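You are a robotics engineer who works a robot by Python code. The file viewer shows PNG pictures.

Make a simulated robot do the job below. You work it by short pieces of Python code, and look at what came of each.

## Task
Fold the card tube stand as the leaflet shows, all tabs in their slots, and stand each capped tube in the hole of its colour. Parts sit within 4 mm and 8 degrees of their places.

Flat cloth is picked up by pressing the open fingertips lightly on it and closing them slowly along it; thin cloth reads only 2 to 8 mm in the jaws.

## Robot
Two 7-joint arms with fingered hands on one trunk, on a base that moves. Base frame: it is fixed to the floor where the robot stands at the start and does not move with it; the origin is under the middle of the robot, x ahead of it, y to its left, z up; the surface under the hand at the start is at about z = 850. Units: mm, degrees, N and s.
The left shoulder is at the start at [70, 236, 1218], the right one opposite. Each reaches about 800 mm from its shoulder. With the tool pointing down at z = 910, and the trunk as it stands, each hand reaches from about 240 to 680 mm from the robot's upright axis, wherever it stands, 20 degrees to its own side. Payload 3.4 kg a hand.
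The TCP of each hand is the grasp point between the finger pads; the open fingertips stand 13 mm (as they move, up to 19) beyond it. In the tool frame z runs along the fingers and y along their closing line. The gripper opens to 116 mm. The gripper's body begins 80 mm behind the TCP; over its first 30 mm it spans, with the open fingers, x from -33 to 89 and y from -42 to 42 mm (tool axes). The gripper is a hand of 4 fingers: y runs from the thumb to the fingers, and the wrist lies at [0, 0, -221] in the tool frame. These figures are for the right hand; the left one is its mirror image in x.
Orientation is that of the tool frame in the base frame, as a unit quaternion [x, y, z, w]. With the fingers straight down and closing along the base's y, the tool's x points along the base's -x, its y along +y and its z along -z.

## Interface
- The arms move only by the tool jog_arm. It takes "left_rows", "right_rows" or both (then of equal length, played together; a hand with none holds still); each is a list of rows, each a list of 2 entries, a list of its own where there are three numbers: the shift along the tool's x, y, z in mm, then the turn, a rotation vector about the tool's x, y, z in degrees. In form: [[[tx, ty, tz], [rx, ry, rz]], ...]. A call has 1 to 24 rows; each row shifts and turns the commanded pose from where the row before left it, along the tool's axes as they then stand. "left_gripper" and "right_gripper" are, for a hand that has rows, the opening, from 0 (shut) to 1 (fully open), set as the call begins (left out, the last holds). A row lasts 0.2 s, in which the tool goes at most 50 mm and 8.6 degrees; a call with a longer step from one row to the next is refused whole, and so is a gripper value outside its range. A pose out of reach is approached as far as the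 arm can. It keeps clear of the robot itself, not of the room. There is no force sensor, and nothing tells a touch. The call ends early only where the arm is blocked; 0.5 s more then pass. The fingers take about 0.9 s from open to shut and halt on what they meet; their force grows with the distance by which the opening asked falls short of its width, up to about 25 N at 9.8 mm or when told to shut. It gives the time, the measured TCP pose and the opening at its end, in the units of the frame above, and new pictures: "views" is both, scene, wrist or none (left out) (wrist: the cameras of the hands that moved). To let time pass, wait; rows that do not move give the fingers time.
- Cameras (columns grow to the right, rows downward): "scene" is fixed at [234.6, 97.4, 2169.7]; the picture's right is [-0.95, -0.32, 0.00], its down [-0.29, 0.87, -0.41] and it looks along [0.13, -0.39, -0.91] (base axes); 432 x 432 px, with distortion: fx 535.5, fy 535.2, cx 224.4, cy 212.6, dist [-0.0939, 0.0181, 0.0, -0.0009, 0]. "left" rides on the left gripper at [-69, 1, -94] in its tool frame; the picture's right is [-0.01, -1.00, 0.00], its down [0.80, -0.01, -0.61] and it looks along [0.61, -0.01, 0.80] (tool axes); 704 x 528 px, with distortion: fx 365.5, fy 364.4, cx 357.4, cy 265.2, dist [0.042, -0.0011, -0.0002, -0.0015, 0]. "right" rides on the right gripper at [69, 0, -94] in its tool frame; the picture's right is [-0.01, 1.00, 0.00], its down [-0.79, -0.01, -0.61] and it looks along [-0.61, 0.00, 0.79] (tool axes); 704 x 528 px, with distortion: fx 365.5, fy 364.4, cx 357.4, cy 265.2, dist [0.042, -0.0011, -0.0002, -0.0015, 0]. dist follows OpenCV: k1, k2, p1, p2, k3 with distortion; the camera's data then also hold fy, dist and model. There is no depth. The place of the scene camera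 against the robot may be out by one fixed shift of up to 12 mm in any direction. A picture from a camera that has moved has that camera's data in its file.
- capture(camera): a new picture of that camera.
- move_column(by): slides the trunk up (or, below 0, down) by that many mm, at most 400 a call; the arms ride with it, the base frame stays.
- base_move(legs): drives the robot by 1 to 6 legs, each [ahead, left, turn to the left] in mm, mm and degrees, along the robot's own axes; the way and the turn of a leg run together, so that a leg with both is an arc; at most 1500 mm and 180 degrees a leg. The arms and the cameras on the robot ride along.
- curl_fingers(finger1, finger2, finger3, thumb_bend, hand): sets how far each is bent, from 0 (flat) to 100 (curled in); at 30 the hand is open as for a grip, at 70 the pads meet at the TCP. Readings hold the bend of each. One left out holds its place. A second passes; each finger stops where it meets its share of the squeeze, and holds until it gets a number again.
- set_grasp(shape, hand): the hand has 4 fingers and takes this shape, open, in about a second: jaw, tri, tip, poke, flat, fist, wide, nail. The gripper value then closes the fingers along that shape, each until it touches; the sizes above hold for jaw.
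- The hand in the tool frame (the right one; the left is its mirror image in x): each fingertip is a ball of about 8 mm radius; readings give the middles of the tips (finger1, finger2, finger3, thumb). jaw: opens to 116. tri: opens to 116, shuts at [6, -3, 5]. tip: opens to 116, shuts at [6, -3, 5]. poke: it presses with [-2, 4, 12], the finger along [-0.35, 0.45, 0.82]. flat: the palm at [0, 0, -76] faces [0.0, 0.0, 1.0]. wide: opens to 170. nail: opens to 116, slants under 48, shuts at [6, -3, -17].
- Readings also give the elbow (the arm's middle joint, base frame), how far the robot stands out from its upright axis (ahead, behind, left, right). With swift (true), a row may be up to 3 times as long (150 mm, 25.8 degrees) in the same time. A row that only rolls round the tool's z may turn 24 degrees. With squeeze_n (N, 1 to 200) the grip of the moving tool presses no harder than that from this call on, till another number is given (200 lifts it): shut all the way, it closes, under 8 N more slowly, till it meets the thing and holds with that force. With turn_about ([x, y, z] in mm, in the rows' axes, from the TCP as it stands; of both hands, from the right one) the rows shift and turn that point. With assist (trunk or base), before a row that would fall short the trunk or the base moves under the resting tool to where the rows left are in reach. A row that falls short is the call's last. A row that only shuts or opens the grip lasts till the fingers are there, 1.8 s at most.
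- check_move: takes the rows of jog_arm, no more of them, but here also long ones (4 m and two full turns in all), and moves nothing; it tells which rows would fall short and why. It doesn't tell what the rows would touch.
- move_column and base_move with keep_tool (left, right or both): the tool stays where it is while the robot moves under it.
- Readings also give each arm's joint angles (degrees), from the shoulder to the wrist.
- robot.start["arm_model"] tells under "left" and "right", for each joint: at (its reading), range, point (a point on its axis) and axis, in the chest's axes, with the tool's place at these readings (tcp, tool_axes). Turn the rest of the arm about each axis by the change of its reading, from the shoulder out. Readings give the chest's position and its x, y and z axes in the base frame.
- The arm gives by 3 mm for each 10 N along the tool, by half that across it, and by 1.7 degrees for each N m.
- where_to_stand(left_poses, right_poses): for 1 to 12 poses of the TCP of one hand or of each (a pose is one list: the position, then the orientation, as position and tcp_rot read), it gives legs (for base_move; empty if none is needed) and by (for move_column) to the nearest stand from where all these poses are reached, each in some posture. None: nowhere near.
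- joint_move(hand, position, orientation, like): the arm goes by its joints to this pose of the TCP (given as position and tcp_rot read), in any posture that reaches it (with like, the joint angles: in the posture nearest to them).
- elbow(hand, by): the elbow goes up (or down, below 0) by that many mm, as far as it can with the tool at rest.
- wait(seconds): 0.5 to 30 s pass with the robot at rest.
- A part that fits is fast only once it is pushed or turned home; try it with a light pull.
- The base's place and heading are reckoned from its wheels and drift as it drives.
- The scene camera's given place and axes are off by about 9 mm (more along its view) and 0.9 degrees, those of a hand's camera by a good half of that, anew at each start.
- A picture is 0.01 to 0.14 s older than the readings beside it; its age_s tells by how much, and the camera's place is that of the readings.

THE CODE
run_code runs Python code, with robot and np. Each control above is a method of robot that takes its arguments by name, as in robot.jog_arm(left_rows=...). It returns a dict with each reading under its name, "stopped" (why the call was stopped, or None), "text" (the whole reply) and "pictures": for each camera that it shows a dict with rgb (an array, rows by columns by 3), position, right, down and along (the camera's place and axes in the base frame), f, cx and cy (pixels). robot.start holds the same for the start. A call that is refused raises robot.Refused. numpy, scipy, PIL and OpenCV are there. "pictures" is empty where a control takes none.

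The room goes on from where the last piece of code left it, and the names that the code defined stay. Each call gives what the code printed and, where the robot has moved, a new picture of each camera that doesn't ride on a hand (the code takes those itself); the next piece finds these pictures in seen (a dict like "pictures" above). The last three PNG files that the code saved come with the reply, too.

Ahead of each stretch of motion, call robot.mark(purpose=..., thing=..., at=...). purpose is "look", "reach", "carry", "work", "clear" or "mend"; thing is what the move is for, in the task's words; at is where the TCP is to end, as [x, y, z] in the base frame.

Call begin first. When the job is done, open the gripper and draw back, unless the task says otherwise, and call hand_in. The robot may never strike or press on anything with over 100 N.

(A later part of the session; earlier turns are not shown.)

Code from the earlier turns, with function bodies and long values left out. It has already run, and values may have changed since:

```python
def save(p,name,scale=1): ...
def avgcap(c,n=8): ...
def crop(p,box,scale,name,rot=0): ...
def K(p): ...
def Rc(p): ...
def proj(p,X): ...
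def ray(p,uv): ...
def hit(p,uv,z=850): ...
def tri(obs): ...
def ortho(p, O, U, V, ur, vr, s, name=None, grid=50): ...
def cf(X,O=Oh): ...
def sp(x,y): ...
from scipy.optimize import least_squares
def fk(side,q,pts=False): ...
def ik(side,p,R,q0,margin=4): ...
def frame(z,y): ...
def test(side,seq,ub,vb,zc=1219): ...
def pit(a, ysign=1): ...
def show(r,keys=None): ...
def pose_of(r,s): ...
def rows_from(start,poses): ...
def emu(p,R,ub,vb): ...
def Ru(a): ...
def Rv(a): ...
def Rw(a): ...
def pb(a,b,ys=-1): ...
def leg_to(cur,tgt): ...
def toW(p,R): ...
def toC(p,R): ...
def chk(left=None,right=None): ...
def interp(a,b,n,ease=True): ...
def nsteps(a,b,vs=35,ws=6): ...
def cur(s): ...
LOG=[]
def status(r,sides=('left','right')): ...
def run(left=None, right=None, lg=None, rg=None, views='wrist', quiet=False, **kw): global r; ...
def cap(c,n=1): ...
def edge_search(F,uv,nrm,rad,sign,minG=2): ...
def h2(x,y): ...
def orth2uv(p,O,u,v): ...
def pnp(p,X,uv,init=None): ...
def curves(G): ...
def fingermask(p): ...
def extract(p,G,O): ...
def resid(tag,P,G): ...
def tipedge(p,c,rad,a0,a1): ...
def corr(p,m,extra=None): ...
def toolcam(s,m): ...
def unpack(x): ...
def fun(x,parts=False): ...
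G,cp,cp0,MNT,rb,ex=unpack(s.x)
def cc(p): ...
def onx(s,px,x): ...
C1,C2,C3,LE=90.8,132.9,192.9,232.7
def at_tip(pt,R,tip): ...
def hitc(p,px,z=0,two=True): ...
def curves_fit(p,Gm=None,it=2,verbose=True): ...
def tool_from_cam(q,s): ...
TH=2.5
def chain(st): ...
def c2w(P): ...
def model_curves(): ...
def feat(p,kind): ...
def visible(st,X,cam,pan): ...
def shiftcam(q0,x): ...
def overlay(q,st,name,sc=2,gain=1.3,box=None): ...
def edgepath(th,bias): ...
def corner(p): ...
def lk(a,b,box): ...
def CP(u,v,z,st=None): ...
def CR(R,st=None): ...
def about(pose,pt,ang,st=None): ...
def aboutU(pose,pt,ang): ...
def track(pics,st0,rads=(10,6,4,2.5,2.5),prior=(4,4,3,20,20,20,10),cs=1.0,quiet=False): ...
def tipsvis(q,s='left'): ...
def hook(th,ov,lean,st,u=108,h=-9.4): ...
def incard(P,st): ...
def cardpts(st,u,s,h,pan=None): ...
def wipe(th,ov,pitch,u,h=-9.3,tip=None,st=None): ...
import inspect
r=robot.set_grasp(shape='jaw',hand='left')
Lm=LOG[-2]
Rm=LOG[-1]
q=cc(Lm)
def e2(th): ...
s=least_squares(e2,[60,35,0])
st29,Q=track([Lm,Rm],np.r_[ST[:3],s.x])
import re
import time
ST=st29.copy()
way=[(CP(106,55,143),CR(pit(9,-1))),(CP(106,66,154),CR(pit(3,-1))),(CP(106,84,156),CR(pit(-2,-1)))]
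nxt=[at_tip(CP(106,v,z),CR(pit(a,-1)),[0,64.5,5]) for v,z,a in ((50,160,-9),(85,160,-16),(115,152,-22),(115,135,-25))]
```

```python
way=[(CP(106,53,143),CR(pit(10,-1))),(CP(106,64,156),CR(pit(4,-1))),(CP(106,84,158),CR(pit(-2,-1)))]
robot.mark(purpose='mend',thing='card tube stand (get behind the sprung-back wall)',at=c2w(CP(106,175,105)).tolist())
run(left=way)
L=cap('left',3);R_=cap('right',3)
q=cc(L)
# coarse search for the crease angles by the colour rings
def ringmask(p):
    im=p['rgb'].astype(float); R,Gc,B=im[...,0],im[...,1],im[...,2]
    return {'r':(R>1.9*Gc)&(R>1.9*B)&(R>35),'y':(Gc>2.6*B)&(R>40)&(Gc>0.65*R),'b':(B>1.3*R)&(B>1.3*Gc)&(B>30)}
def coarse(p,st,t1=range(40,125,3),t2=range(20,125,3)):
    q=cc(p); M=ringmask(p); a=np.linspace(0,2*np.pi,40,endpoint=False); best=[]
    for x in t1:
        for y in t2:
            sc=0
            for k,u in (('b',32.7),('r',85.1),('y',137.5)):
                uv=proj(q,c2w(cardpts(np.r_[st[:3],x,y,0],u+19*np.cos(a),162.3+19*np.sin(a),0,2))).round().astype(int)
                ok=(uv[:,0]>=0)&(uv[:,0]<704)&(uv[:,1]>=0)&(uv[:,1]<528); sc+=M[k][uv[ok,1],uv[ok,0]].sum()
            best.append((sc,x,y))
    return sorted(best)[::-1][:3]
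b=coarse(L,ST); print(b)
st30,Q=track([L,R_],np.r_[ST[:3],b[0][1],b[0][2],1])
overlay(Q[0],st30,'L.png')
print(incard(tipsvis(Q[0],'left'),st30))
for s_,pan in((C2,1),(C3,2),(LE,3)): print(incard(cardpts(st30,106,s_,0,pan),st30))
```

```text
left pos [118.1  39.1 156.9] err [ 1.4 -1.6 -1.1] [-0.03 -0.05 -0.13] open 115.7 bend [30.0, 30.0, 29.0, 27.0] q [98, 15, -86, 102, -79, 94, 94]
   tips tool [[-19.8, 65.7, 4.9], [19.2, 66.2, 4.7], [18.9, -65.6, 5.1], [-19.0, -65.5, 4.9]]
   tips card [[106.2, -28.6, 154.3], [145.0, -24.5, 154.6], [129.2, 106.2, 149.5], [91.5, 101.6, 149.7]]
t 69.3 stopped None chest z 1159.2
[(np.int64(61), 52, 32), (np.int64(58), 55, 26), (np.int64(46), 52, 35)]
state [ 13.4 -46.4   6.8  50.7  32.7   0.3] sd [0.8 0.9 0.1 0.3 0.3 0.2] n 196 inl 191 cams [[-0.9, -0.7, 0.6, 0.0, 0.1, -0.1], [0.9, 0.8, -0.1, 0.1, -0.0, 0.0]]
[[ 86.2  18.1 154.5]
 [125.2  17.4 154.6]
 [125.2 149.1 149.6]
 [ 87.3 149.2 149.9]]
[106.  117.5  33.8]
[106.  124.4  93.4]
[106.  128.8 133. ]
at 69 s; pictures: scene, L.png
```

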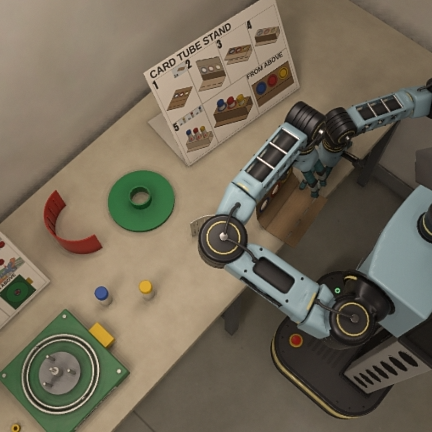

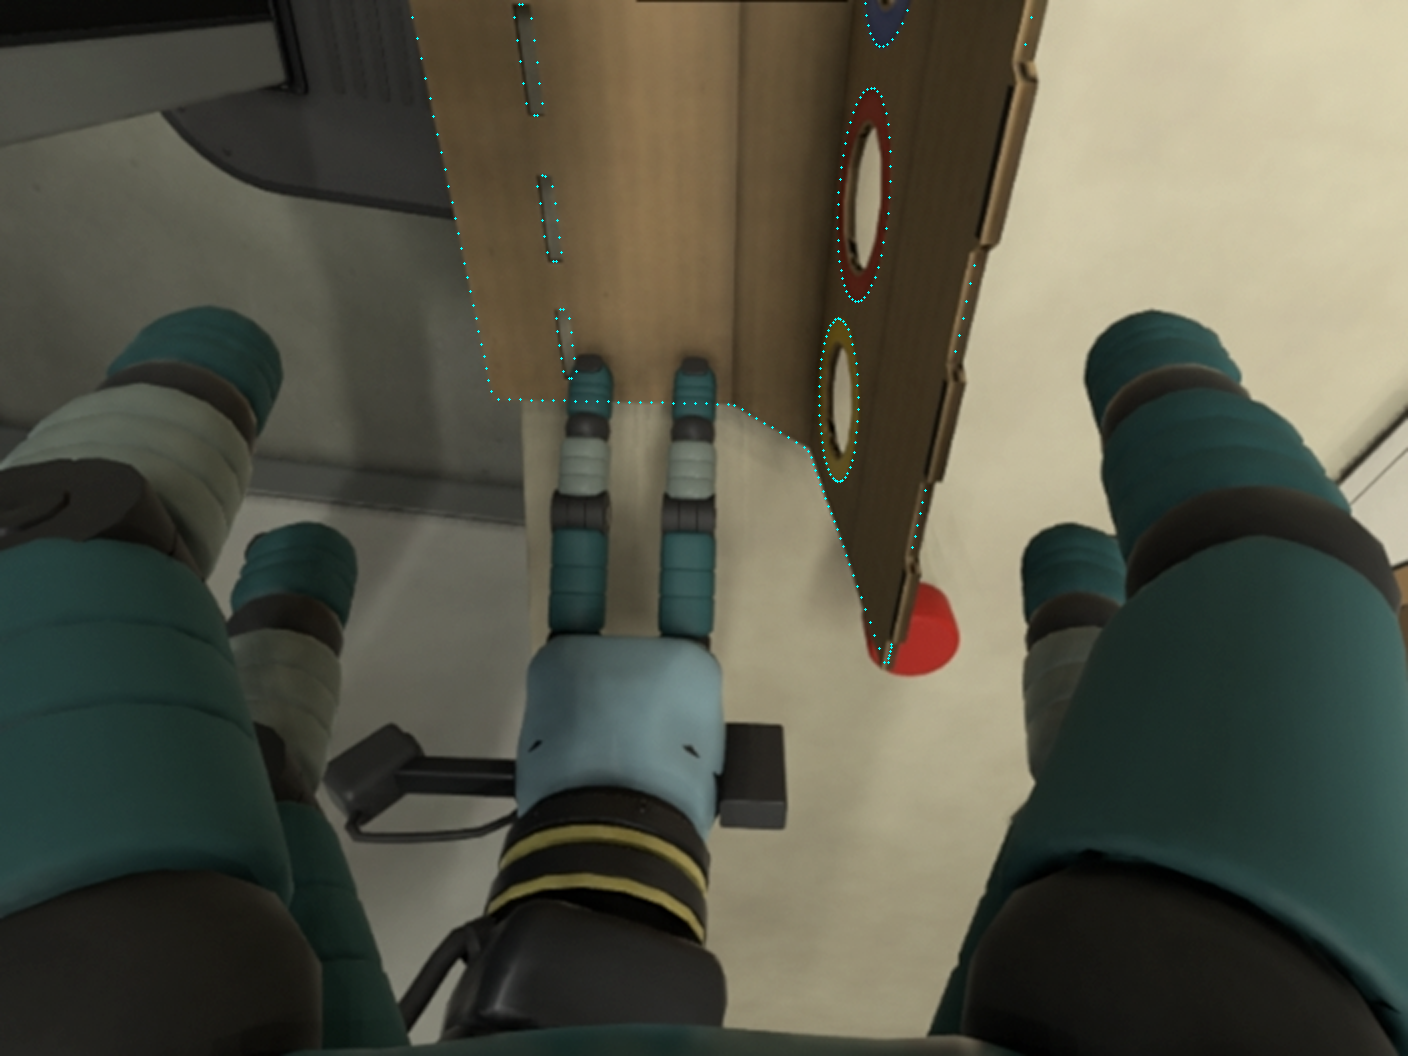

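```python
from scipy.optimize import minimize
ST=np.r_[(st29[:3]+st30[:3])/2,50.5,33,0]
L1,L2,L3=C2-C1,C3-C2,LE-C3
def chain(th):
    f=np.radians(np.cumsum(th)); T=np.c_[np.cos(f),np.sin(f)]; N=np.c_[np.sin(f),-np.cos(f)]  # N = outer normal
    P=np.array([C1,1.25])+np.r_[[[0,0]],np.cumsum(T*np.array([L1,L2,L3])[:,None],0)]
    return P,T,N,f
def ballpos(th,d,h=9.25):
    P,T,N,f=chain(th); return P[2]+d*T[2]+h*N[2]
def slant(o): return (92-o)*0.66
def sim(path,mu=1.,muc=.5,k=6.,th0=(50.5,33,0),rest0=(50.5,33,0),kn=4.,mand=(40,27.5,9.5),sub=4,show=None):
    # path: rows of (near ball v,z, pitch, opening); k in N mm per degree
    th=np.array(th0,float); rest=np.array(rest0,float); A=np.array([.523,.481,.5]); anc={}; out=[]
    def cons(th,nb,fb,an,af):
        P,T,N,f=chain(th); c={}
        for name,b,i,Ln,ang,rad,sg in (('n',nb,2,L3,an,9.25,1),('f',fb,0,L1,af,9.25,1),('m',np.array(mand[:2]),1,L2,0,mand[2]+1.25,-1)):
            s=(b-P[i])@T[i]; h=sg*(b-P[i])@N[i]; ex=s-np.clip(s,0,Ln); dist=np.hypot(ex,h) if h>-3 else 99
            c[name]=(rad-dist, s+sg*8*(f[i]-ang), s, mu)
        e=P[3]+2.7*T[2]; zb=e[1]-1.25*abs(N[2][1]); vb=e[0]
        floor=2.5 if (0<vb<29.2 or 31.4<vb<C1) else (0 if vb>0 else -99)
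        c['t']=(floor-zb,vb,vb,muc)
        return c
    for j in range(len(path)):
        for t in (np.arange(1,sub+1)/sub if j else [1]):
            x=np.array(path[j])*t+np.array(path[max(j-1,0)])*(1-t); nb=x[:2]; a=np.radians(x[2]); fb=nb+(x[3]+16)*np.array([np.cos(a),np.sin(a)])
            an=a+np.radians(slant(x[3])); af=a-np.radians(slant(x[3]))
            c=cons(th,nb,fb,an,af)
            for n_ in c:
                if n_ not in anc: anc[n_]=[c[n_][1],0.]
            Nn={n_:anc[n_][1] for n_ in c}
            for it in range(6):
                def E(th):
                    r_=np.maximum(rest,A*(th-7)); e=0
                    for i in range(3):
                        ty=rest[i]/A[i]+7
                        e+=k*(.5*(th[i]-rest[i])**2-(.5*A[i]*(th[i]-ty)**2 if th[i]>ty else 0))*np.pi/180
                    for n_,(pen,s,_,m) in cons(th,nb,fb,an,af).items():
                        e+=.5*kn*max(pen,0)**2; ds=abs(s-anc[n_][0]); lim=m*Nn[n_]/kn
                        e+=.5*kn*ds**2 if ds<lim else kn*lim*(ds-lim/2)
                    return e
                th=minimize(E,th,method='BFGS',options=dict(gtol=1e-4)).x; c=cons(th,nb,fb,an,af)
                Nn={n_:.4*Nn[n_]+.6*kn*max(c[n_][0],0) for n_ in c}
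            rest=np.maximum(rest,A*(th-7)); fr={}
            for n_,(pen,s,_,m) in c.items():
                Nf=kn*max(pen,0); lim=m*Nf/kn; ds=np.clip(s-anc[n_][0],-lim,lim); anc[n_]=[s-ds,Nf]; fr[n_]=(Nf,kn*ds)
        P,T,N,f=chain(th); e=P[3]+2.7*T[2]
        out.append((th.copy(),c['n'][2],fr,e,P[2],fb))
        if show is None or j in show: print(j,np.round(path[j],1),'th',th.round(0),'d %.1f'%c['n'][2],'C3',P[2].round(1),'tab',e.round(1),'fb',fb.round(0),' '.join('%s %.1f/%.1f'%(n_,*v) for n_,v in fr.items() if v[0]>0.01))
    return out
def row(th,d,pitch,o,pen=0.): return np.r_[ballpos(th,d,9.25-pen),pitch,o]
def rowS(th,d,zf,pen):
    nb=ballpos(th,d,9.25-pen); P,T,N,f=chain(th); fb=P[0]+(zf-1.25)*T[0]+(9.25-pen)*N[0]; D=fb-nb
    return np.r_[nb,np.degrees(np.arctan2(D[1],D[0])),np.linalg.norm(D)-16]
path=[row((50.5,33,0),35,-22,92,-3),row((60,40,2),35,-22,92),row((69,47,4),35,-22,92),row((77,54,6),35,-22,92),row((85,61,8),35,-22,92,.3),row((89,69,12),34,-16,92,.5),row((92,77,18),33,-9,92,.6),row((93,85,25),32,-3,92,.8),row((92,91,32),31,2,92,1),
      rowS((91,93,43),29.5,37,1.2),rowS((91,91,58),28,37,1.5),rowS((90.5,88.5,74),27,38,2),rowS((90,87,93),25.5,38,2.5),rowS((90,90,90),25.5,35,2.5)]
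for mu in (.5,1,1.6):
    print('mu',mu); sim(path,mu)
```

```text
mu 0.5
0 [140.5 126.7 -22.   92. ] th [50. 33.  0.] d 35.0 C3 [124.4  93.3] tab [129.2 135.6] fb [241.  86.] 
1 [103.2 133.  -22.   92. ] th [51. 33. -0.] d 37.0 C3 [124.4  93.3] tab [129.2 135.6] fb [203.  92.] 
2 [ 70.1 129.4 -22.   92. ] th [51. 33. -0.] d 29.7 C3 [124.4  93.3] tab [129.2 135.6] fb [170.  89.] 
3 [ 41.6 118.2 -22.   92. ] th [51. 33. -0.] d 15.3 C3 [124.4  93.3] tab [129.2 135.6] fb [142.  78.] 
4 [ 17.2 100.1 -22.   92. ] th [51. 33. -0.] d -5.4 C3 [124.4  93.3] tab [129.2 135.6] fb [117.  60.] 
5 [  3.9  80.3 -16.   92. ] th [51. 33. -0.] d -26.6 C3 [124.4  93.3] tab [129.2 135.6] fb [108.  51.] 
6 [-3.4 59.3 -9.  92. ] th [51. 33. -0.] d -48.3 C3 [124.4  93.3] tab [129.2 135.6] fb [103.  42.] 
7 [-4.1 40.7 -3.  92. ] th [51. 33. -0.] d -66.9 C3 [124.4  93.3] tab [129.2 135.6] fb [104.  35.] 
8 [-0.7 29.2  2.  92. ] th [51. 33. -0.] d -77.9 C3 [124.4  93.3] tab [129.2 135.6] fb [107.  33.] 
9 [ 4.2 23.1  8.5 79.1] th [51. 33. -0.] d -83.4 C3 [124.4  93.3] tab [129.2 135.6] fb [98. 37.] 
10 [ 9.4 20.9 10.4 74. ] th [51. 33. -0.] d -85.0 C3 [124.4  93.3] tab [129.2 135.6] fb [98. 37.] 
11 [15.6 20.7 11.9 67.9] th [51. 33. -0.] d -84.5 C3 [124.4  93.3] tab [129.2 135.6] fb [98. 38.] 
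12 [24.1 21.  13.  59.4] th [51. 33. -0.] d -83.2 C3 [124.4  93.3] tab [129.2 135.6] fb [98. 38.] 
13 [24.  17.9 13.1 59.5] th [51. 33. -0.] d -86.4 C3 [124.4  93.3] tab [129.2 135.6] fb [98. 35.] 
mu 1
0 [140.5 126.7 -22.   92. ] th [50. 33.  0.] d 35.0 C3 [124.4  93.3] tab [129.2 135.6] fb [241.  86.] 
1 [103.2 133.  -22.   92. ] th [51. 33. -0.] d 37.0 C3 [124.4  93.3] tab [129.2 135.6] fb [203.  92.] 
2 [ 70.1 129.4 -22.   92. ] th [51. 33. -0.] d 29.7 C3 [124.4  93.3] tab [129.2 135.6] fb [170.  89.] 
3 [ 41.6 118.2 -22.   92. ] th [51. 33. -0.] d 15.3 C3 [124.4  93.3] tab [129.2 135.6] fb [142.  78.] 
4 [ 17.2 100.1 -22.   92. ] th [51. 33. -0.] d -5.4 C3 [124.4  93.3] tab [129.2 135.6] fb [117.  60.] 
5 [  3.9  80.3 -16.   92. ] th [51. 33. -0.] d -26.6 C3 [124.4  93.3] tab [129.2 135.6] fb [108.  51.] 
6 [-3.4 59.3 -9.  92. ] th [51. 33. -0.] d -48.3 C3 [124.4  93.3] tab [129.2 135.6] fb [103.  42.] 
7 [-4.1 40.7 -3.  92. ] th [51. 33. -0.] d -66.9 C3 [124.4  93.3] tab [129.2 135.6] fb [104.  35.] 
8 [-0.7 29.2  2.  92. ] th [51. 33. -0.] d -77.9 C3 [124.4  93.3] tab [129.2 135.6] fb [107.  33.] 
9 [ 4.2 23.1  8.5 79.1] th [51. 33. -0.] d -83.4 C3 [124.4  93.3] tab [129.2 135.6] fb [98. 37.] 
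10 [ 9.4 20.9 10.4 74. ] th [51. 33. -0.] d -85.0 C3 [124.4  93.3] tab [129.2 135.6] fb [98. 37.] 
11 [15.6 20.7 11.9 67.9] th [51. 33. -0.] d -84.5 C3 [124.4  93.3] tab [129.2 135.6] fb [98. 38.] 
12 [24.1 21.  13.  59.4] th [51. 33. -0.] d -83.2 C3 [124.4  93.3] tab [129.2 135.6] fb [98. 38.] 
13 [24.  17.9 13.1 59.5] th [51. 33. -0.] d -86.4 C3 [124.4  93.3] tab [129.2 135.6] fb [98. 35.] 
mu 1.6
0 [140.5 126.7 -22.   92. ] th [50. 33.  0.] d 35.0 C3 [124.4  93.3] tab [129.2 135.6] fb [241.  86.] 
1 [103.2 133.  -22.   92. ] th [51. 33. -0.] d 37.0 C3 [124.4  93.3] tab [129.2 135.6] fb [203.  92.] 
2 [ 70.1 129.4 -22.   92. ] th [51. 33. -0.] d 29.7 C3 [124.4  93.3] tab [129.2 135.6] fb [170.  89.] 
3 [ 41.6 118.2 -22.   92. ] th [51. 33. -0.] d 15.3 C3 [124.4  93.3] tab [129.2 135.6] fb [142.  78.] 
4 [ 17.2 100.1 -22.   92. ] th [51. 33. -0.] d -5.4 C3 [124.4  93.3] tab [129.2 135.6] fb [117.  60.] 
5 [  3.9  80.3 -16.   92. ] th [51. 33. -0.] d -26.6 C3 [124.4  93.3] tab [129.2 135.6] fb [108.  51.] 
6 [-3.4 59.3 -9.  92. ] th [51. 33. -0.] d -48.3 C3 [124.4  93.3] tab [129.2 135.6] fb [103.  42.] 
7 [-4.1 40.7 -3.  92. ] th [51. 33. -0.] d -66.9 C3 [124.4  93.3] tab [129.2 135.6] fb [104.  35.] 
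8 [-0.7 29.2  2.  92. ] th [51. 33. -0.] d -77.9 C3 [124.4  93.3] tab [129.2 135.6] fb [107.  33.] 
9 [ 4.2 23.1  8.5 79.1] th [51. 33. -0.] d -83.4 C3 [124.4  93.3] tab [129.2 135.6] fb [98. 37.] 
10 [ 9.4 20.9 10.4 74. ] th [51. 33. -0.] d -85.0 C3 [124.4  93.3] tab [129.2 135.6] fb [98. 37.] 
11 [15.6 20.7 11.9 67.9] th [51. 33. -0.] d -84.5 C3 [124.4  93.3] tab [129.2 135.6] fb [98. 38.] 
12 [24.1 21.  13.  59.4] th [51. 33. -0.] d -83.2 C3 [124.4  93.3] tab [129.2 135.6] fb [98. 38.] 
13 [24.  17.9 13.1 59.5] th [51. 33. -0.] d -86.4 C3 [124.4  93.3] tab [129.2 135.6] fb [98. 35.]
at 69 s; pictures: none, as the robot has not moved
```

```python
src=inspect.getsource(sim).replace("dist=np.hypot(ex,h) if h>-3 else 99","dist=np.hypot(ex,h) if (h>0 or abs(ex)>0) else h").replace("(np.arange(1,sub+1)/sub if j else [1])","(np.linspace(0,1,1+int(max(sub,np.linalg.norm(path[j][:2]-path[j-1][:2])/2.5)))[1:] if j else [1])")
SIMSRC=src; exec(src)
t0=time.time()
for mu in (.5,1,1.6):
    print('mu',mu); sim(path,mu); print(time.time()-t0)
```

```text
mu 0.5
0 [140.5 126.7 -22.   92. ] th [50. 33.  0.] d 35.0 C3 [124.4  93.3] tab [129.2 135.6] fb [241.  86.] 
1 [103.2 133.  -22.   92. ] th [60. 40.  2.] d 34.9 C3 [101.6  96.9] tab [ 92.7 138.5] fb [203.  92.] n 0.4/0.2
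2 [ 70.1 129.4 -22.   92. ] th [69. 46.  5.] d 34.8 C3 [79.8 94.8] tab [ 58.4 131.5] fb [170.  89.] n 0.8/0.4
3 [ 41.6 118.2 -22.   92. ] th [78. 52.  7.] d 34.5 C3 [60.9 88.2] tab [ 29.7 117. ] fb [142.  78.] n 1.2/0.6
4 [ 17.2 100.1 -22.   92. ] th [86. 59. 11.] d 34.6 C3 [45.2 78. ] tab [ 6.4 95.3] fb [117.  60.] n 1.6/0.8
5 [  3.9  80.3 -16.   92. ] th [90. 66. 16.] d 33.1 C3 [35.6 67.3] tab [-6.5 72.9] fb [108.  51.] n 2.1/0.7
6 [-3.4 59.3 -9.  92. ] th [94. 74. 21.] d 31.7 C3 [29.3 55.9] tab [-12.7  49.2] fb [103.  42.] n 2.7/0.6
7 [-4.1 40.7 -3.  92. ] th [95. 84. 25.] d 30.6 C3 [27.4 44.9] tab [-11.7  28.2] fb [104.  35.] n 3.1/0.6
8 [-0.7 29.2  2.  92. ] th [93. 92. 28.] d 29.9 C3 [29.  38.3] tab [-6.7 15.3] fb [107.  33.] n 3.5/0.6
9 [ 4.2 23.1  8.5 79.1] th [91. 93. 43.] d 29.4 C3 [30.1 39.2] tab [1.2 8.1] fb [98. 37.] n 5.1/-1.9 f 4.3/2.2
10 [ 9.4 20.9 10.4 74. ] th [91. 91. 57.] d 28.3 C3 [30.4 41.4] tab [8.6 4.8] fb [98. 37.] n 6.8/-2.4 f 7.0/3.0
11 [15.6 20.7 11.9 67.9] th [90. 89. 73.] d 27.4 C3 [30.8 44.6] tab [17.7  4.2] fb [98. 38.] n 8.7/-2.0 f 9.3/4.7
12 [24.1 21.  13.  59.4] th [89. 87. 92.] d 26.6 C3 [31.5 47.3] tab [30.   4.9] fb [98. 38.] n 11.1/-0.2 f 12.2/6.1
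13 [24.  17.9 13.1 59.5] th [89. 90. 89.] d 26.5 C3 [31.3 44.2] tab [30.2  1.7] fb [98. 35.] n 10.6/-0.1 f 11.6/-5.8
1.2788186073303223
mu 1
0 [140.5 126.7 -22.   92. ] th [50. 33.  0.] d 35.0 C3 [124.4  93.3] tab [129.2 135.6] fb [241.  86.] 
1 [103.2 133.  -22.   92. ] th [60. 39.  2.] d 34.8 C3 [101.5  97. ] tab [ 92.6 138.6] fb [203.  92.] n 0.4/0.4
2 [ 70.1 129.4 -22.   92. ] th [70. 45.  4.] d 34.4 C3 [79.3 95. ] tab [ 58.2 131.9] fb [170.  89.] n 0.7/0.7
3 [ 41.6 118.2 -22.   92. ] th [79. 51.  6.] d 33.8 C3 [60.  88.4] tab [ 29.2 117.6] fb [142.  78.] n 1.1/1.1
4 [ 17.2 100.1 -22.   92. ] th [88. 57.  9.] d 33.2 C3 [43.2 77.7] tab [ 4.9 96.2] fb [117.  60.] n 1.4/1.4
5 [  3.9  80.3 -16.   92. ] th [92. 65. 14.] d 31.6 C3 [33.8 66.6] tab [-8.2 73.4] fb [108.  51.] n 1.9/1.1
6 [-3.4 59.3 -9.  92. ] th [96. 73. 19.] d 30.2 C3 [27.7 54.8] tab [-14.4  49.2] fb [103.  42.] n 2.6/0.8
7 [-4.1 40.7 -3.  92. ] th [97. 83. 23.] d 29.0 C3 [25.9 43.7] tab [-13.4  27.7] fb [104.  35.] n 3.1/0.8
8 [-0.7 29.2  2.  92. ] th [95. 91. 26.] d 28.3 C3 [27.7 37. ] tab [-8.3 14.5] fb [107.  33.] n 3.5/0.7 m 0.0/0.0
9 [ 4.2 23.1  8.5 79.1] th [92. 94. 39.] d 28.1 C3 [29.8 37.2] tab [-0.3  7.2] fb [98. 37.] n 4.9/-1.2 f 2.9/2.9 m 0.2/0.2
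10 [ 9.4 20.9 10.4 74. ] th [91. 93. 53.] d 26.8 C3 [30.3 39.3] tab [7.3 3.6] fb [98. 37.] n 6.7/-2.4 f 6.4/3.7
11 [15.6 20.7 11.9 67.9] th [90. 91. 70.] d 25.9 C3 [30.8 42.8] tab [16.5  2.8] fb [98. 38.] n 9.5/-1.8 f 9.4/8.8 t 0.6/0.3
12 [24.1 21.  13.  59.4] th [89. 89. 90.] d 24.9 C3 [31.6 45.5] tab [29.7  3.1] fb [98. 38.] n 11.6/-0.2 f 12.5/10.9
13 [24.  17.9 13.1 59.5] th [89. 92. 87.] d 24.9 C3 [31.4 42.5] tab [29.9 -0. ] fb [98. 35.] n 11.2/0.0 f 11.8/-1.1 t 0.2/0.1
2.538975238800049
mu 1.6
0 [140.5 126.7 -22.   92. ] th [50. 33.  0.] d 35.0 C3 [124.4  93.3] tab [129.2 135.6] fb [241.  86.] 
1 [103.2 133.  -22.   92. ] th [61. 39.  2.] d 34.7 C3 [101.3  97.1] tab [ 92.6 138.8] fb [203.  92.] n 0.4/0.6
2 [ 70.1 129.4 -22.   92. ] th [71. 45.  4.] d 34.1 C3 [78.9 95.2] tab [ 58.1 132.3] fb [170.  89.] n 0.7/1.1
3 [ 41.6 118.2 -22.   92. ] th [80. 50.  6.] d 33.2 C3 [59.2 88.6] tab [ 28.7 118.2] fb [142.  78.] n 1.0/1.6
4 [ 17.2 100.1 -22.   92. ] th [90. 55.  7.] d 32.0 C3 [41.5 77.5] tab [ 3.8 97. ] fb [117.  60.] n 1.3/2.0
5 [  3.9  80.3 -16.   92. ] th [94. 63. 12.] d 30.4 C3 [32.2 66.1] tab [-9.6 73.9] fb [108.  51.] n 1.8/1.5
6 [-3.4 59.3 -9.  92. ] th [98. 72. 17.] d 28.9 C3 [26.3 54. ] tab [-15.9  49.2] fb [103.  42.] n 2.5/1.1
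7 [-4.1 40.7 -3.  92. ] th [98. 82. 21.] d 27.6 C3 [24.7 42.8] tab [-14.9  27.4] fb [104.  35.] n 3.0/1.0
8 [-0.7 29.2  2.  92. ] th [97. 90. 27.] d 26.8 C3 [26.3 36.7] tab [-9.4 13.7] fb [107.  33.] n 3.7/1.2 m 0.7/0.1
9 [ 4.2 23.1  8.5 79.1] th [94. 93. 39.] d 26.8 C3 [28.6 36.7] tab [-1.1  6.3] fb [98. 37.] n 5.2/0.0 m 1.4/2.2
10 [ 9.4 20.9 10.4 74. ] th [91. 95. 48.] d 25.8 C3 [30.5 37.4] tab [5.5 3. ] fb [98. 37.] n 7.7/-2.4 f 6.4/0.9 t 0.8/0.4
11 [15.6 20.7 11.9 67.9] th [90. 92. 65.] d 25.1 C3 [31.2 41.3] tab [14.3  2.3] fb [98. 38.] n 12.5/-1.1 f 10.4/6.0 t 2.9/1.4
12 [24.1 21.  13.  59.4] th [89. 90. 87.] d 24.0 C3 [31.8 44.5] tab [28.5  2.1] fb [98. 38.] n 13.8/1.3 f 13.3/8.2 t 2.0/1.0
13 [24.  17.9 13.1 59.5] th [89. 92. 85.] d 25.5 C3 [31.7 42.9] tab [28.5  0.5] fb [98. 35.] n 13.9/7.6 f 12.9/-3.9 t 8.3/1.2
4.685523748397827
at 69 s; pictures: none, as the robot has not moved
```

```python
off=np.array([0.3,0.6,0.8]); UH=106
def hp(x,u=None):
    # hand pose from (near ball v, z, pitch, opening)
    p,R=at_tip(CP(UH if u is None else u,x[0],x[1]),CR(pit(x[2],-1)),[0,x[3]/2+8,5]); return (p+off,R)
app=[(48,158,-6,92),(82,159,-11,92),(112,157,-16,92),(135,150,-20,92),(143,138,-22,92),(142,126.5,-22,92)]
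Lp=[hp(x) for x in app]
print([np.linalg.norm(a[0]-b[0]).round(0) for a,b in zip([cur('left')]+Lp,Lp)])
c=chk(left=Lp+[hp(x) for x in path[1:]])
if 'every row is in reach' in c['text']:
    robot.mark(purpose='reach',thing='card tube stand (behind the front wall)',at=c2w(Lp[-1][0]).tolist())
    run(left=Lp,lg=92/116,squeeze_n=200)
    L=cap('left',3);R_=cap('right',3)
    st31,Q=track([L,R_],ST)
    overlay(Q[0],st31,'L.png')
    T_=incard(tipsvis(Q[0],'left'),st31); print(T_)
    P,T,N,f=chain(st31[3:6]); print('d,h',[( ((t[1:]-P[2])@T[2]).round(1),((t[1:]-P[2])@N[2]).round(1)) for t in T_[:2]])
```

```text
Traceback (most recent call last):
  File "code31", line 5, in CP
    P=cardpts(np.r_[st[:3],0,0,0],u,v,0,0); return np.array([P[0],P[1],z])
  File "code48", line 3, in cardpts
    if len(st)<=6: return _cardpts0(st,u,s,h,pan)
                          ~~~~~~~~~^^^^^^^^^^^^^^
  File "code27", line 9, in cardpts
    u,s,h=np.broadcast_arrays(np.array(u,float),np.array(s,float),np.array(h,float)); H,a=chain(st)
                                                                                          ~~~~~^^^^
  File "code62", line 6, in chain
    P=np.array([C1,1.25])+np.r_[[[0,0]],np.cumsum(T*np.array([L1,L2,L3])[:,None],0)]
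                                                  ~^~~~~~~~~~~~~~~~~~~~~~~~~~~~~
ValueError: operands could not be broadcast together with shapes (6,2) (3,1)
at 69 s; pictures: none, as the robot has not moved
```

```python
L1=dict(LOG[0])
PL=np.array([C2-C1,C3-C2,LE-C3])
def chain(st):
    a=np.radians(np.cumsum(st[3:6])); H=[np.array([C1,TH/2])]
    for ang,l in zip(a,(C2-C1,C3-C2,LE-C3)): H.append(H[-1]+l*np.array([np.cos(ang),np.sin(ang)]))
    return H,a
def chain2(th):
    f=np.radians(np.cumsum(th)); T=np.c_[np.cos(f),np.sin(f)]; N=np.c_[np.sin(f),-np.cos(f)]
    P=np.array([C1,1.25])+np.r_[[[0,0]],np.cumsum(T*PL[:,None],0)]
    return P,T,N,f
SIMSRC=SIMSRC.replace('chain(','chain2(').replace(',L3,',',PL[2],').replace(',L1,',',PL[0],').replace(',L2,',',PL[1],'); exec(SIMSRC)
def ballpos(th,d,h=9.25):
    P,T,N,f=chain2(th); return P[2]+d*T[2]+h*N[2]
def rowS(th,d,zf,pen):
    nb=ballpos(th,d,9.25-pen); P,T,N,f=chain2(th); fb=P[0]+(zf-1.25)*T[0]+(9.25-pen)*N[0]; D=fb-nb
    return np.r_[nb,np.degrees(np.arctan2(D[1],D[0])),np.linalg.norm(D)-16]
print(incard(tipsvis(Q[0],'left'),st30))
Lp=[hp(x) for x in app]
print([np.linalg.norm(a[0]-b[0]).round(0) for a,b in zip([cur('left')]+Lp,Lp)])
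c=chk(left=Lp+[hp(x) for x in path[1:]])
def dh(T_,st):
    P,T,N,f=chain2(st[3:6]); print('near d,h',[(float(((t[1:]-P[2])@T[2]).round(1)),float(((t[1:]-P[2])@N[2]).round(1))) for t in T_[:2]],'far s,h',[(float(((t[1:]-P[0])@T[0]).round(1)),float(((t[1:]-P[0])@N[0]).round(1))) for t in T_[2:]],'C2',P[1].round(1),'C3',P[2].round(1),'tab',(P[3]+2.7*T[2]).round(1))
if 'every row is in reach' in c['text']:
    robot.mark(purpose='reach',thing='card tube stand (behind the front wall)',at=c2w(Lp[-1][0]).tolist())
    run(left=Lp,lg=92/116,squeeze_n=200)
    L=cap('left',3);R_=cap('right',3)
    st31,Q=track([L,R_],ST)
    overlay(Q[0],st31,'L.png')
    T_=incard(tipsvis(Q[0],'left'),st31); print(T_); dh(T_,st31)
```

```text
[[ 86.2  18.1 154.5]
 [125.2  17.4 154.6]
 [125.2 149.1 149.6]
 [ 87.3 149.2 149.9]]
[np.float64(18.0), np.float64(34.0), np.float64(30.0), np.float64(25.0), np.float64(16.0), np.float64(12.0)]
every row is in reach
left fingertips at the last pose, as now bent (base frame): [[188.0, -472.0, 861.0], [177.0, -509.0, 861.0], [300.0, -545.0, 891.0], [311.0, -509.0, 891.0]]
left pos [105.6 149.5 111.4] err [ 1.9 -0.6 -0.3] [ 0.27  0.02 -0.13] open 90.6 bend [38.0, 39.0, 39.0, 39.0] q [90, 0, -88, 50, -73, 104, 58]
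   tips tool [[-19.3, 54.4, 5.2], [19.1, 53.1, 5.0], [18.8, -52.9, 5.1], [-18.4, -53.2, 4.1]]
   tips card [[92.6, 95.1, 126.7], [130.6, 100.9, 126.4], [118.7, 198.6, 87.1], [81.7, 194.9, 87.9]]
t 71.2 stopped None chest z 1158.9
state [ 13.4 -47.7   6.8  48.9  34.9   5.9] sd [0.8 1.  0.1 1.3 1.3 0.3] n 146 inl 136 cams [[-0.4, 0.2, -0.2, 0.0, 0.1, -0.1], [0.4, -0.1, -0.5, 0.1, -0.0, 0.1]]
[[ 87.3 144.6 127.4]
 [125.7 145.7 127. ]
 [125.6 244.2  87.6]
 [ 88.5 244.9  88.5]]
near d,h [(34.9, 19.4), (34.5, 20.5)] far s,h [(165.9, 58.8), (167.0, 58.8)] C2 [118.5  33. ] C3 [124.9  92.6] tab [125.2 135.1]
at 71 s; pictures: scene, L.png
```

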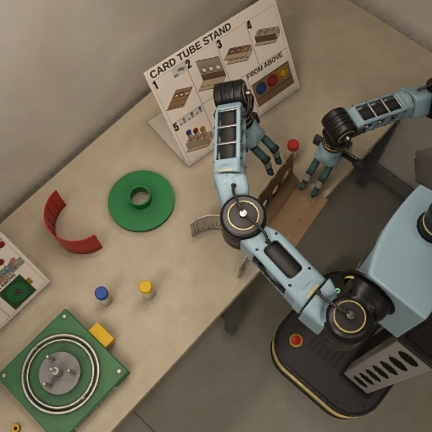

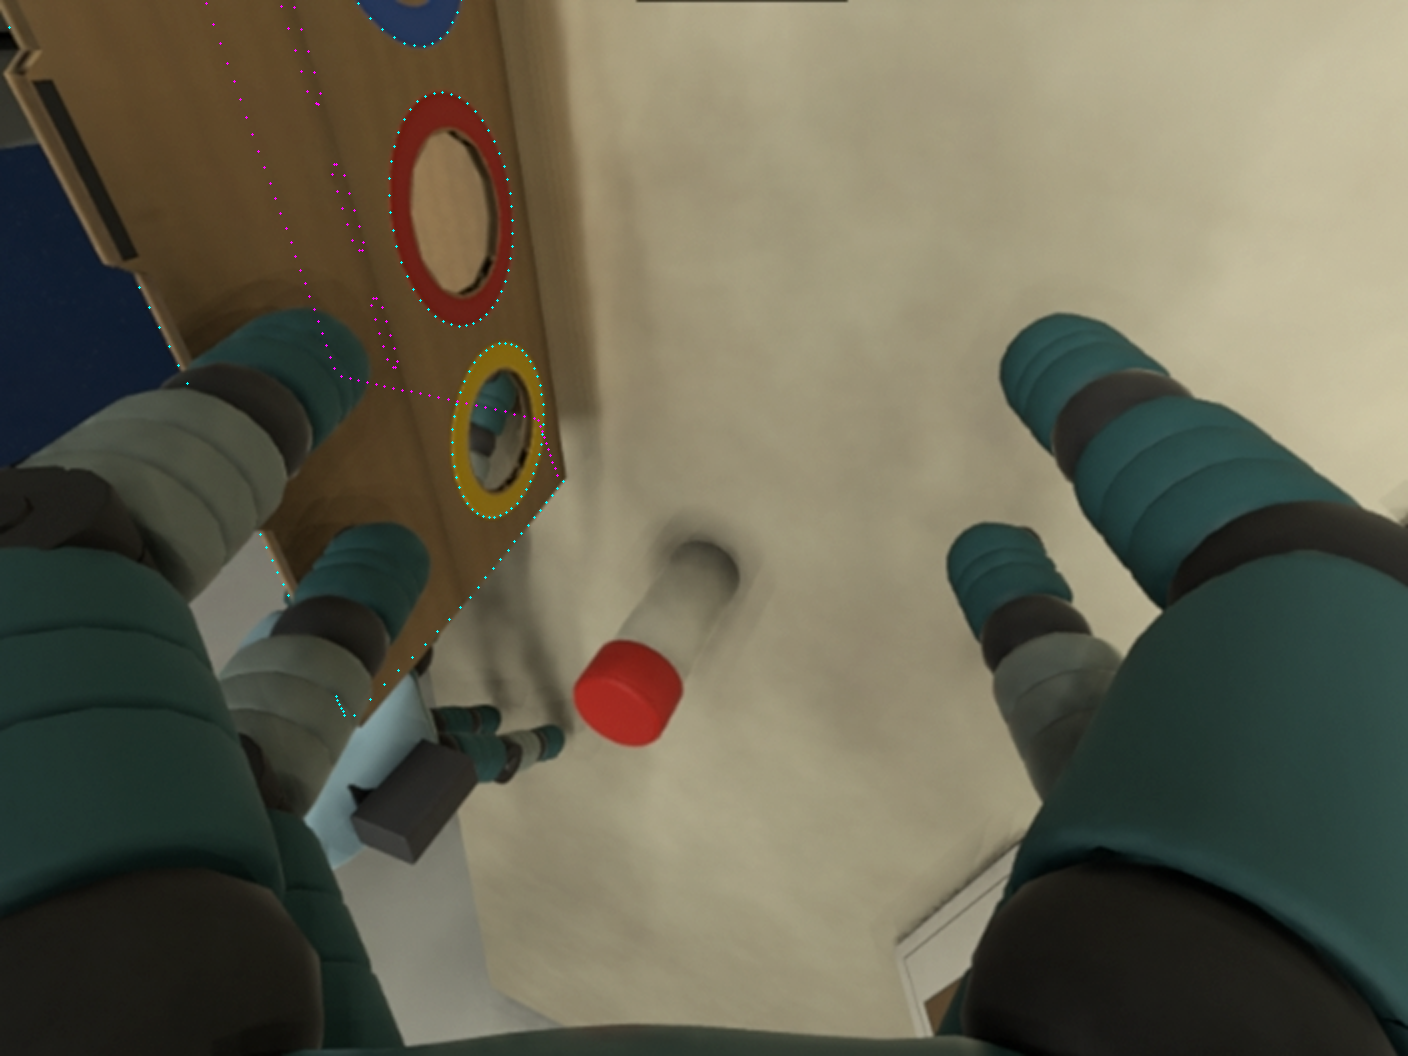

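```python
from scipy.interpolate import CubicSpline
def resamp(rows,n,ease=True):
    X=np.array(rows,float); s=np.r_[0,np.cumsum(np.linalg.norm(np.diff(X[:,:2],axis=0),axis=1))]; cs=CubicSpline(s,X)
    t=np.arange(1,n+1)/n
    if ease: t=.6*t+.4*(1-np.cos(np.pi*t))/2
    return cs(t*s[-1])
ph1=resamp([app[-1]]+path[1:8],11); print(ph1.round(1))
off=np.array([0.3,0.2,0.4])
Lp=[hp(x) for x in ph1]
robot.mark(purpose='work',thing='card tube stand (fold the top and front wall over)',at=c2w(Lp[-1][0]).tolist())
run(left=Lp)
L=cap('left',3);R_=cap('right',3)
b=coarse(L,ST,range(80,115,2),range(60,105,2)); print(b)
st32,Q=track([L,R_],np.r_[ST[:3],b[0][1],b[0][2],23])
overlay(Q[0],st32,'L.png'); overlay(Q[1],st32,'R.png')
T_=incard(tipsvis(Q[0],'left'),st32); print(T_); dh(T_,st32)
```

```text
[[130.  129.7 -21.9  92. ]
 [114.6 132.2 -21.9  92. ]
 [ 96.3 133.  -22.   92. ]
 [ 76.1 130.8 -22.   92. ]
 [ 55.4 124.6 -21.8  92. ]
 [ 35.5 114.7 -22.3  92. ]
 [ 18.4 101.4 -22.2  92. ]
 [  6.4  85.  -17.6  92. ]
 [ -1.   68.3 -11.9  92. ]
 [ -4.3  53.2  -7.   92. ]
 [ -4.1  40.7  -3.   92. ]]
left pos [120.5   6.5  41.6] err [-0.4 -0.3 -1.6] [-0.34 -0.11 -0.02] open 90.7 bend [38.0, 38.0, 39.0, 39.0] q [87, 15, -96, 108, -91, 84, 100]
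   tips tool [[-19.3, 54.4, 5.2], [18.8, 54.1, 5.1], [18.8, -52.9, 5.1], [-18.4, -53.2, 4.1]]
   tips card [[107.9, -50.0, 39.6], [145.7, -45.2, 39.7], [133.0, 60.9, 33.4], [96.0, 56.8, 34.4]]
t 73.9 stopped None chest z 1159.0
[(np.int64(91), 106, 78), (np.int64(91), 106, 76), (np.int64(91), 106, 74)]
state [ 13.9 -46.5   7.1 104.6  81.3   4.7] sd [0.9 1.6 0.1 2.7 2.8 0.3] n 140 inl 127 cams [[-0.6, -0.1, 0.0, 0.0, -0.1, -0.1], [0.6, 0.2, -0.5, 0.0, -0.0, 0.0]]
[[ 86.3  -5.2  39.2]
 [124.3  -5.   39.3]
 [124.8 101.9  33.4]
 [ 87.5 102.3  34.3]]
near d,h [(24.6, 8.1), (24.4, 8.2)] far s,h [(28.3, 18.8), (29.1, 19.5)] C2 [80.2 42. ] C3 [20.5 35.8] tab [-21.3  27.9]
at 74 s; pictures: scene, L.png, R.png
```

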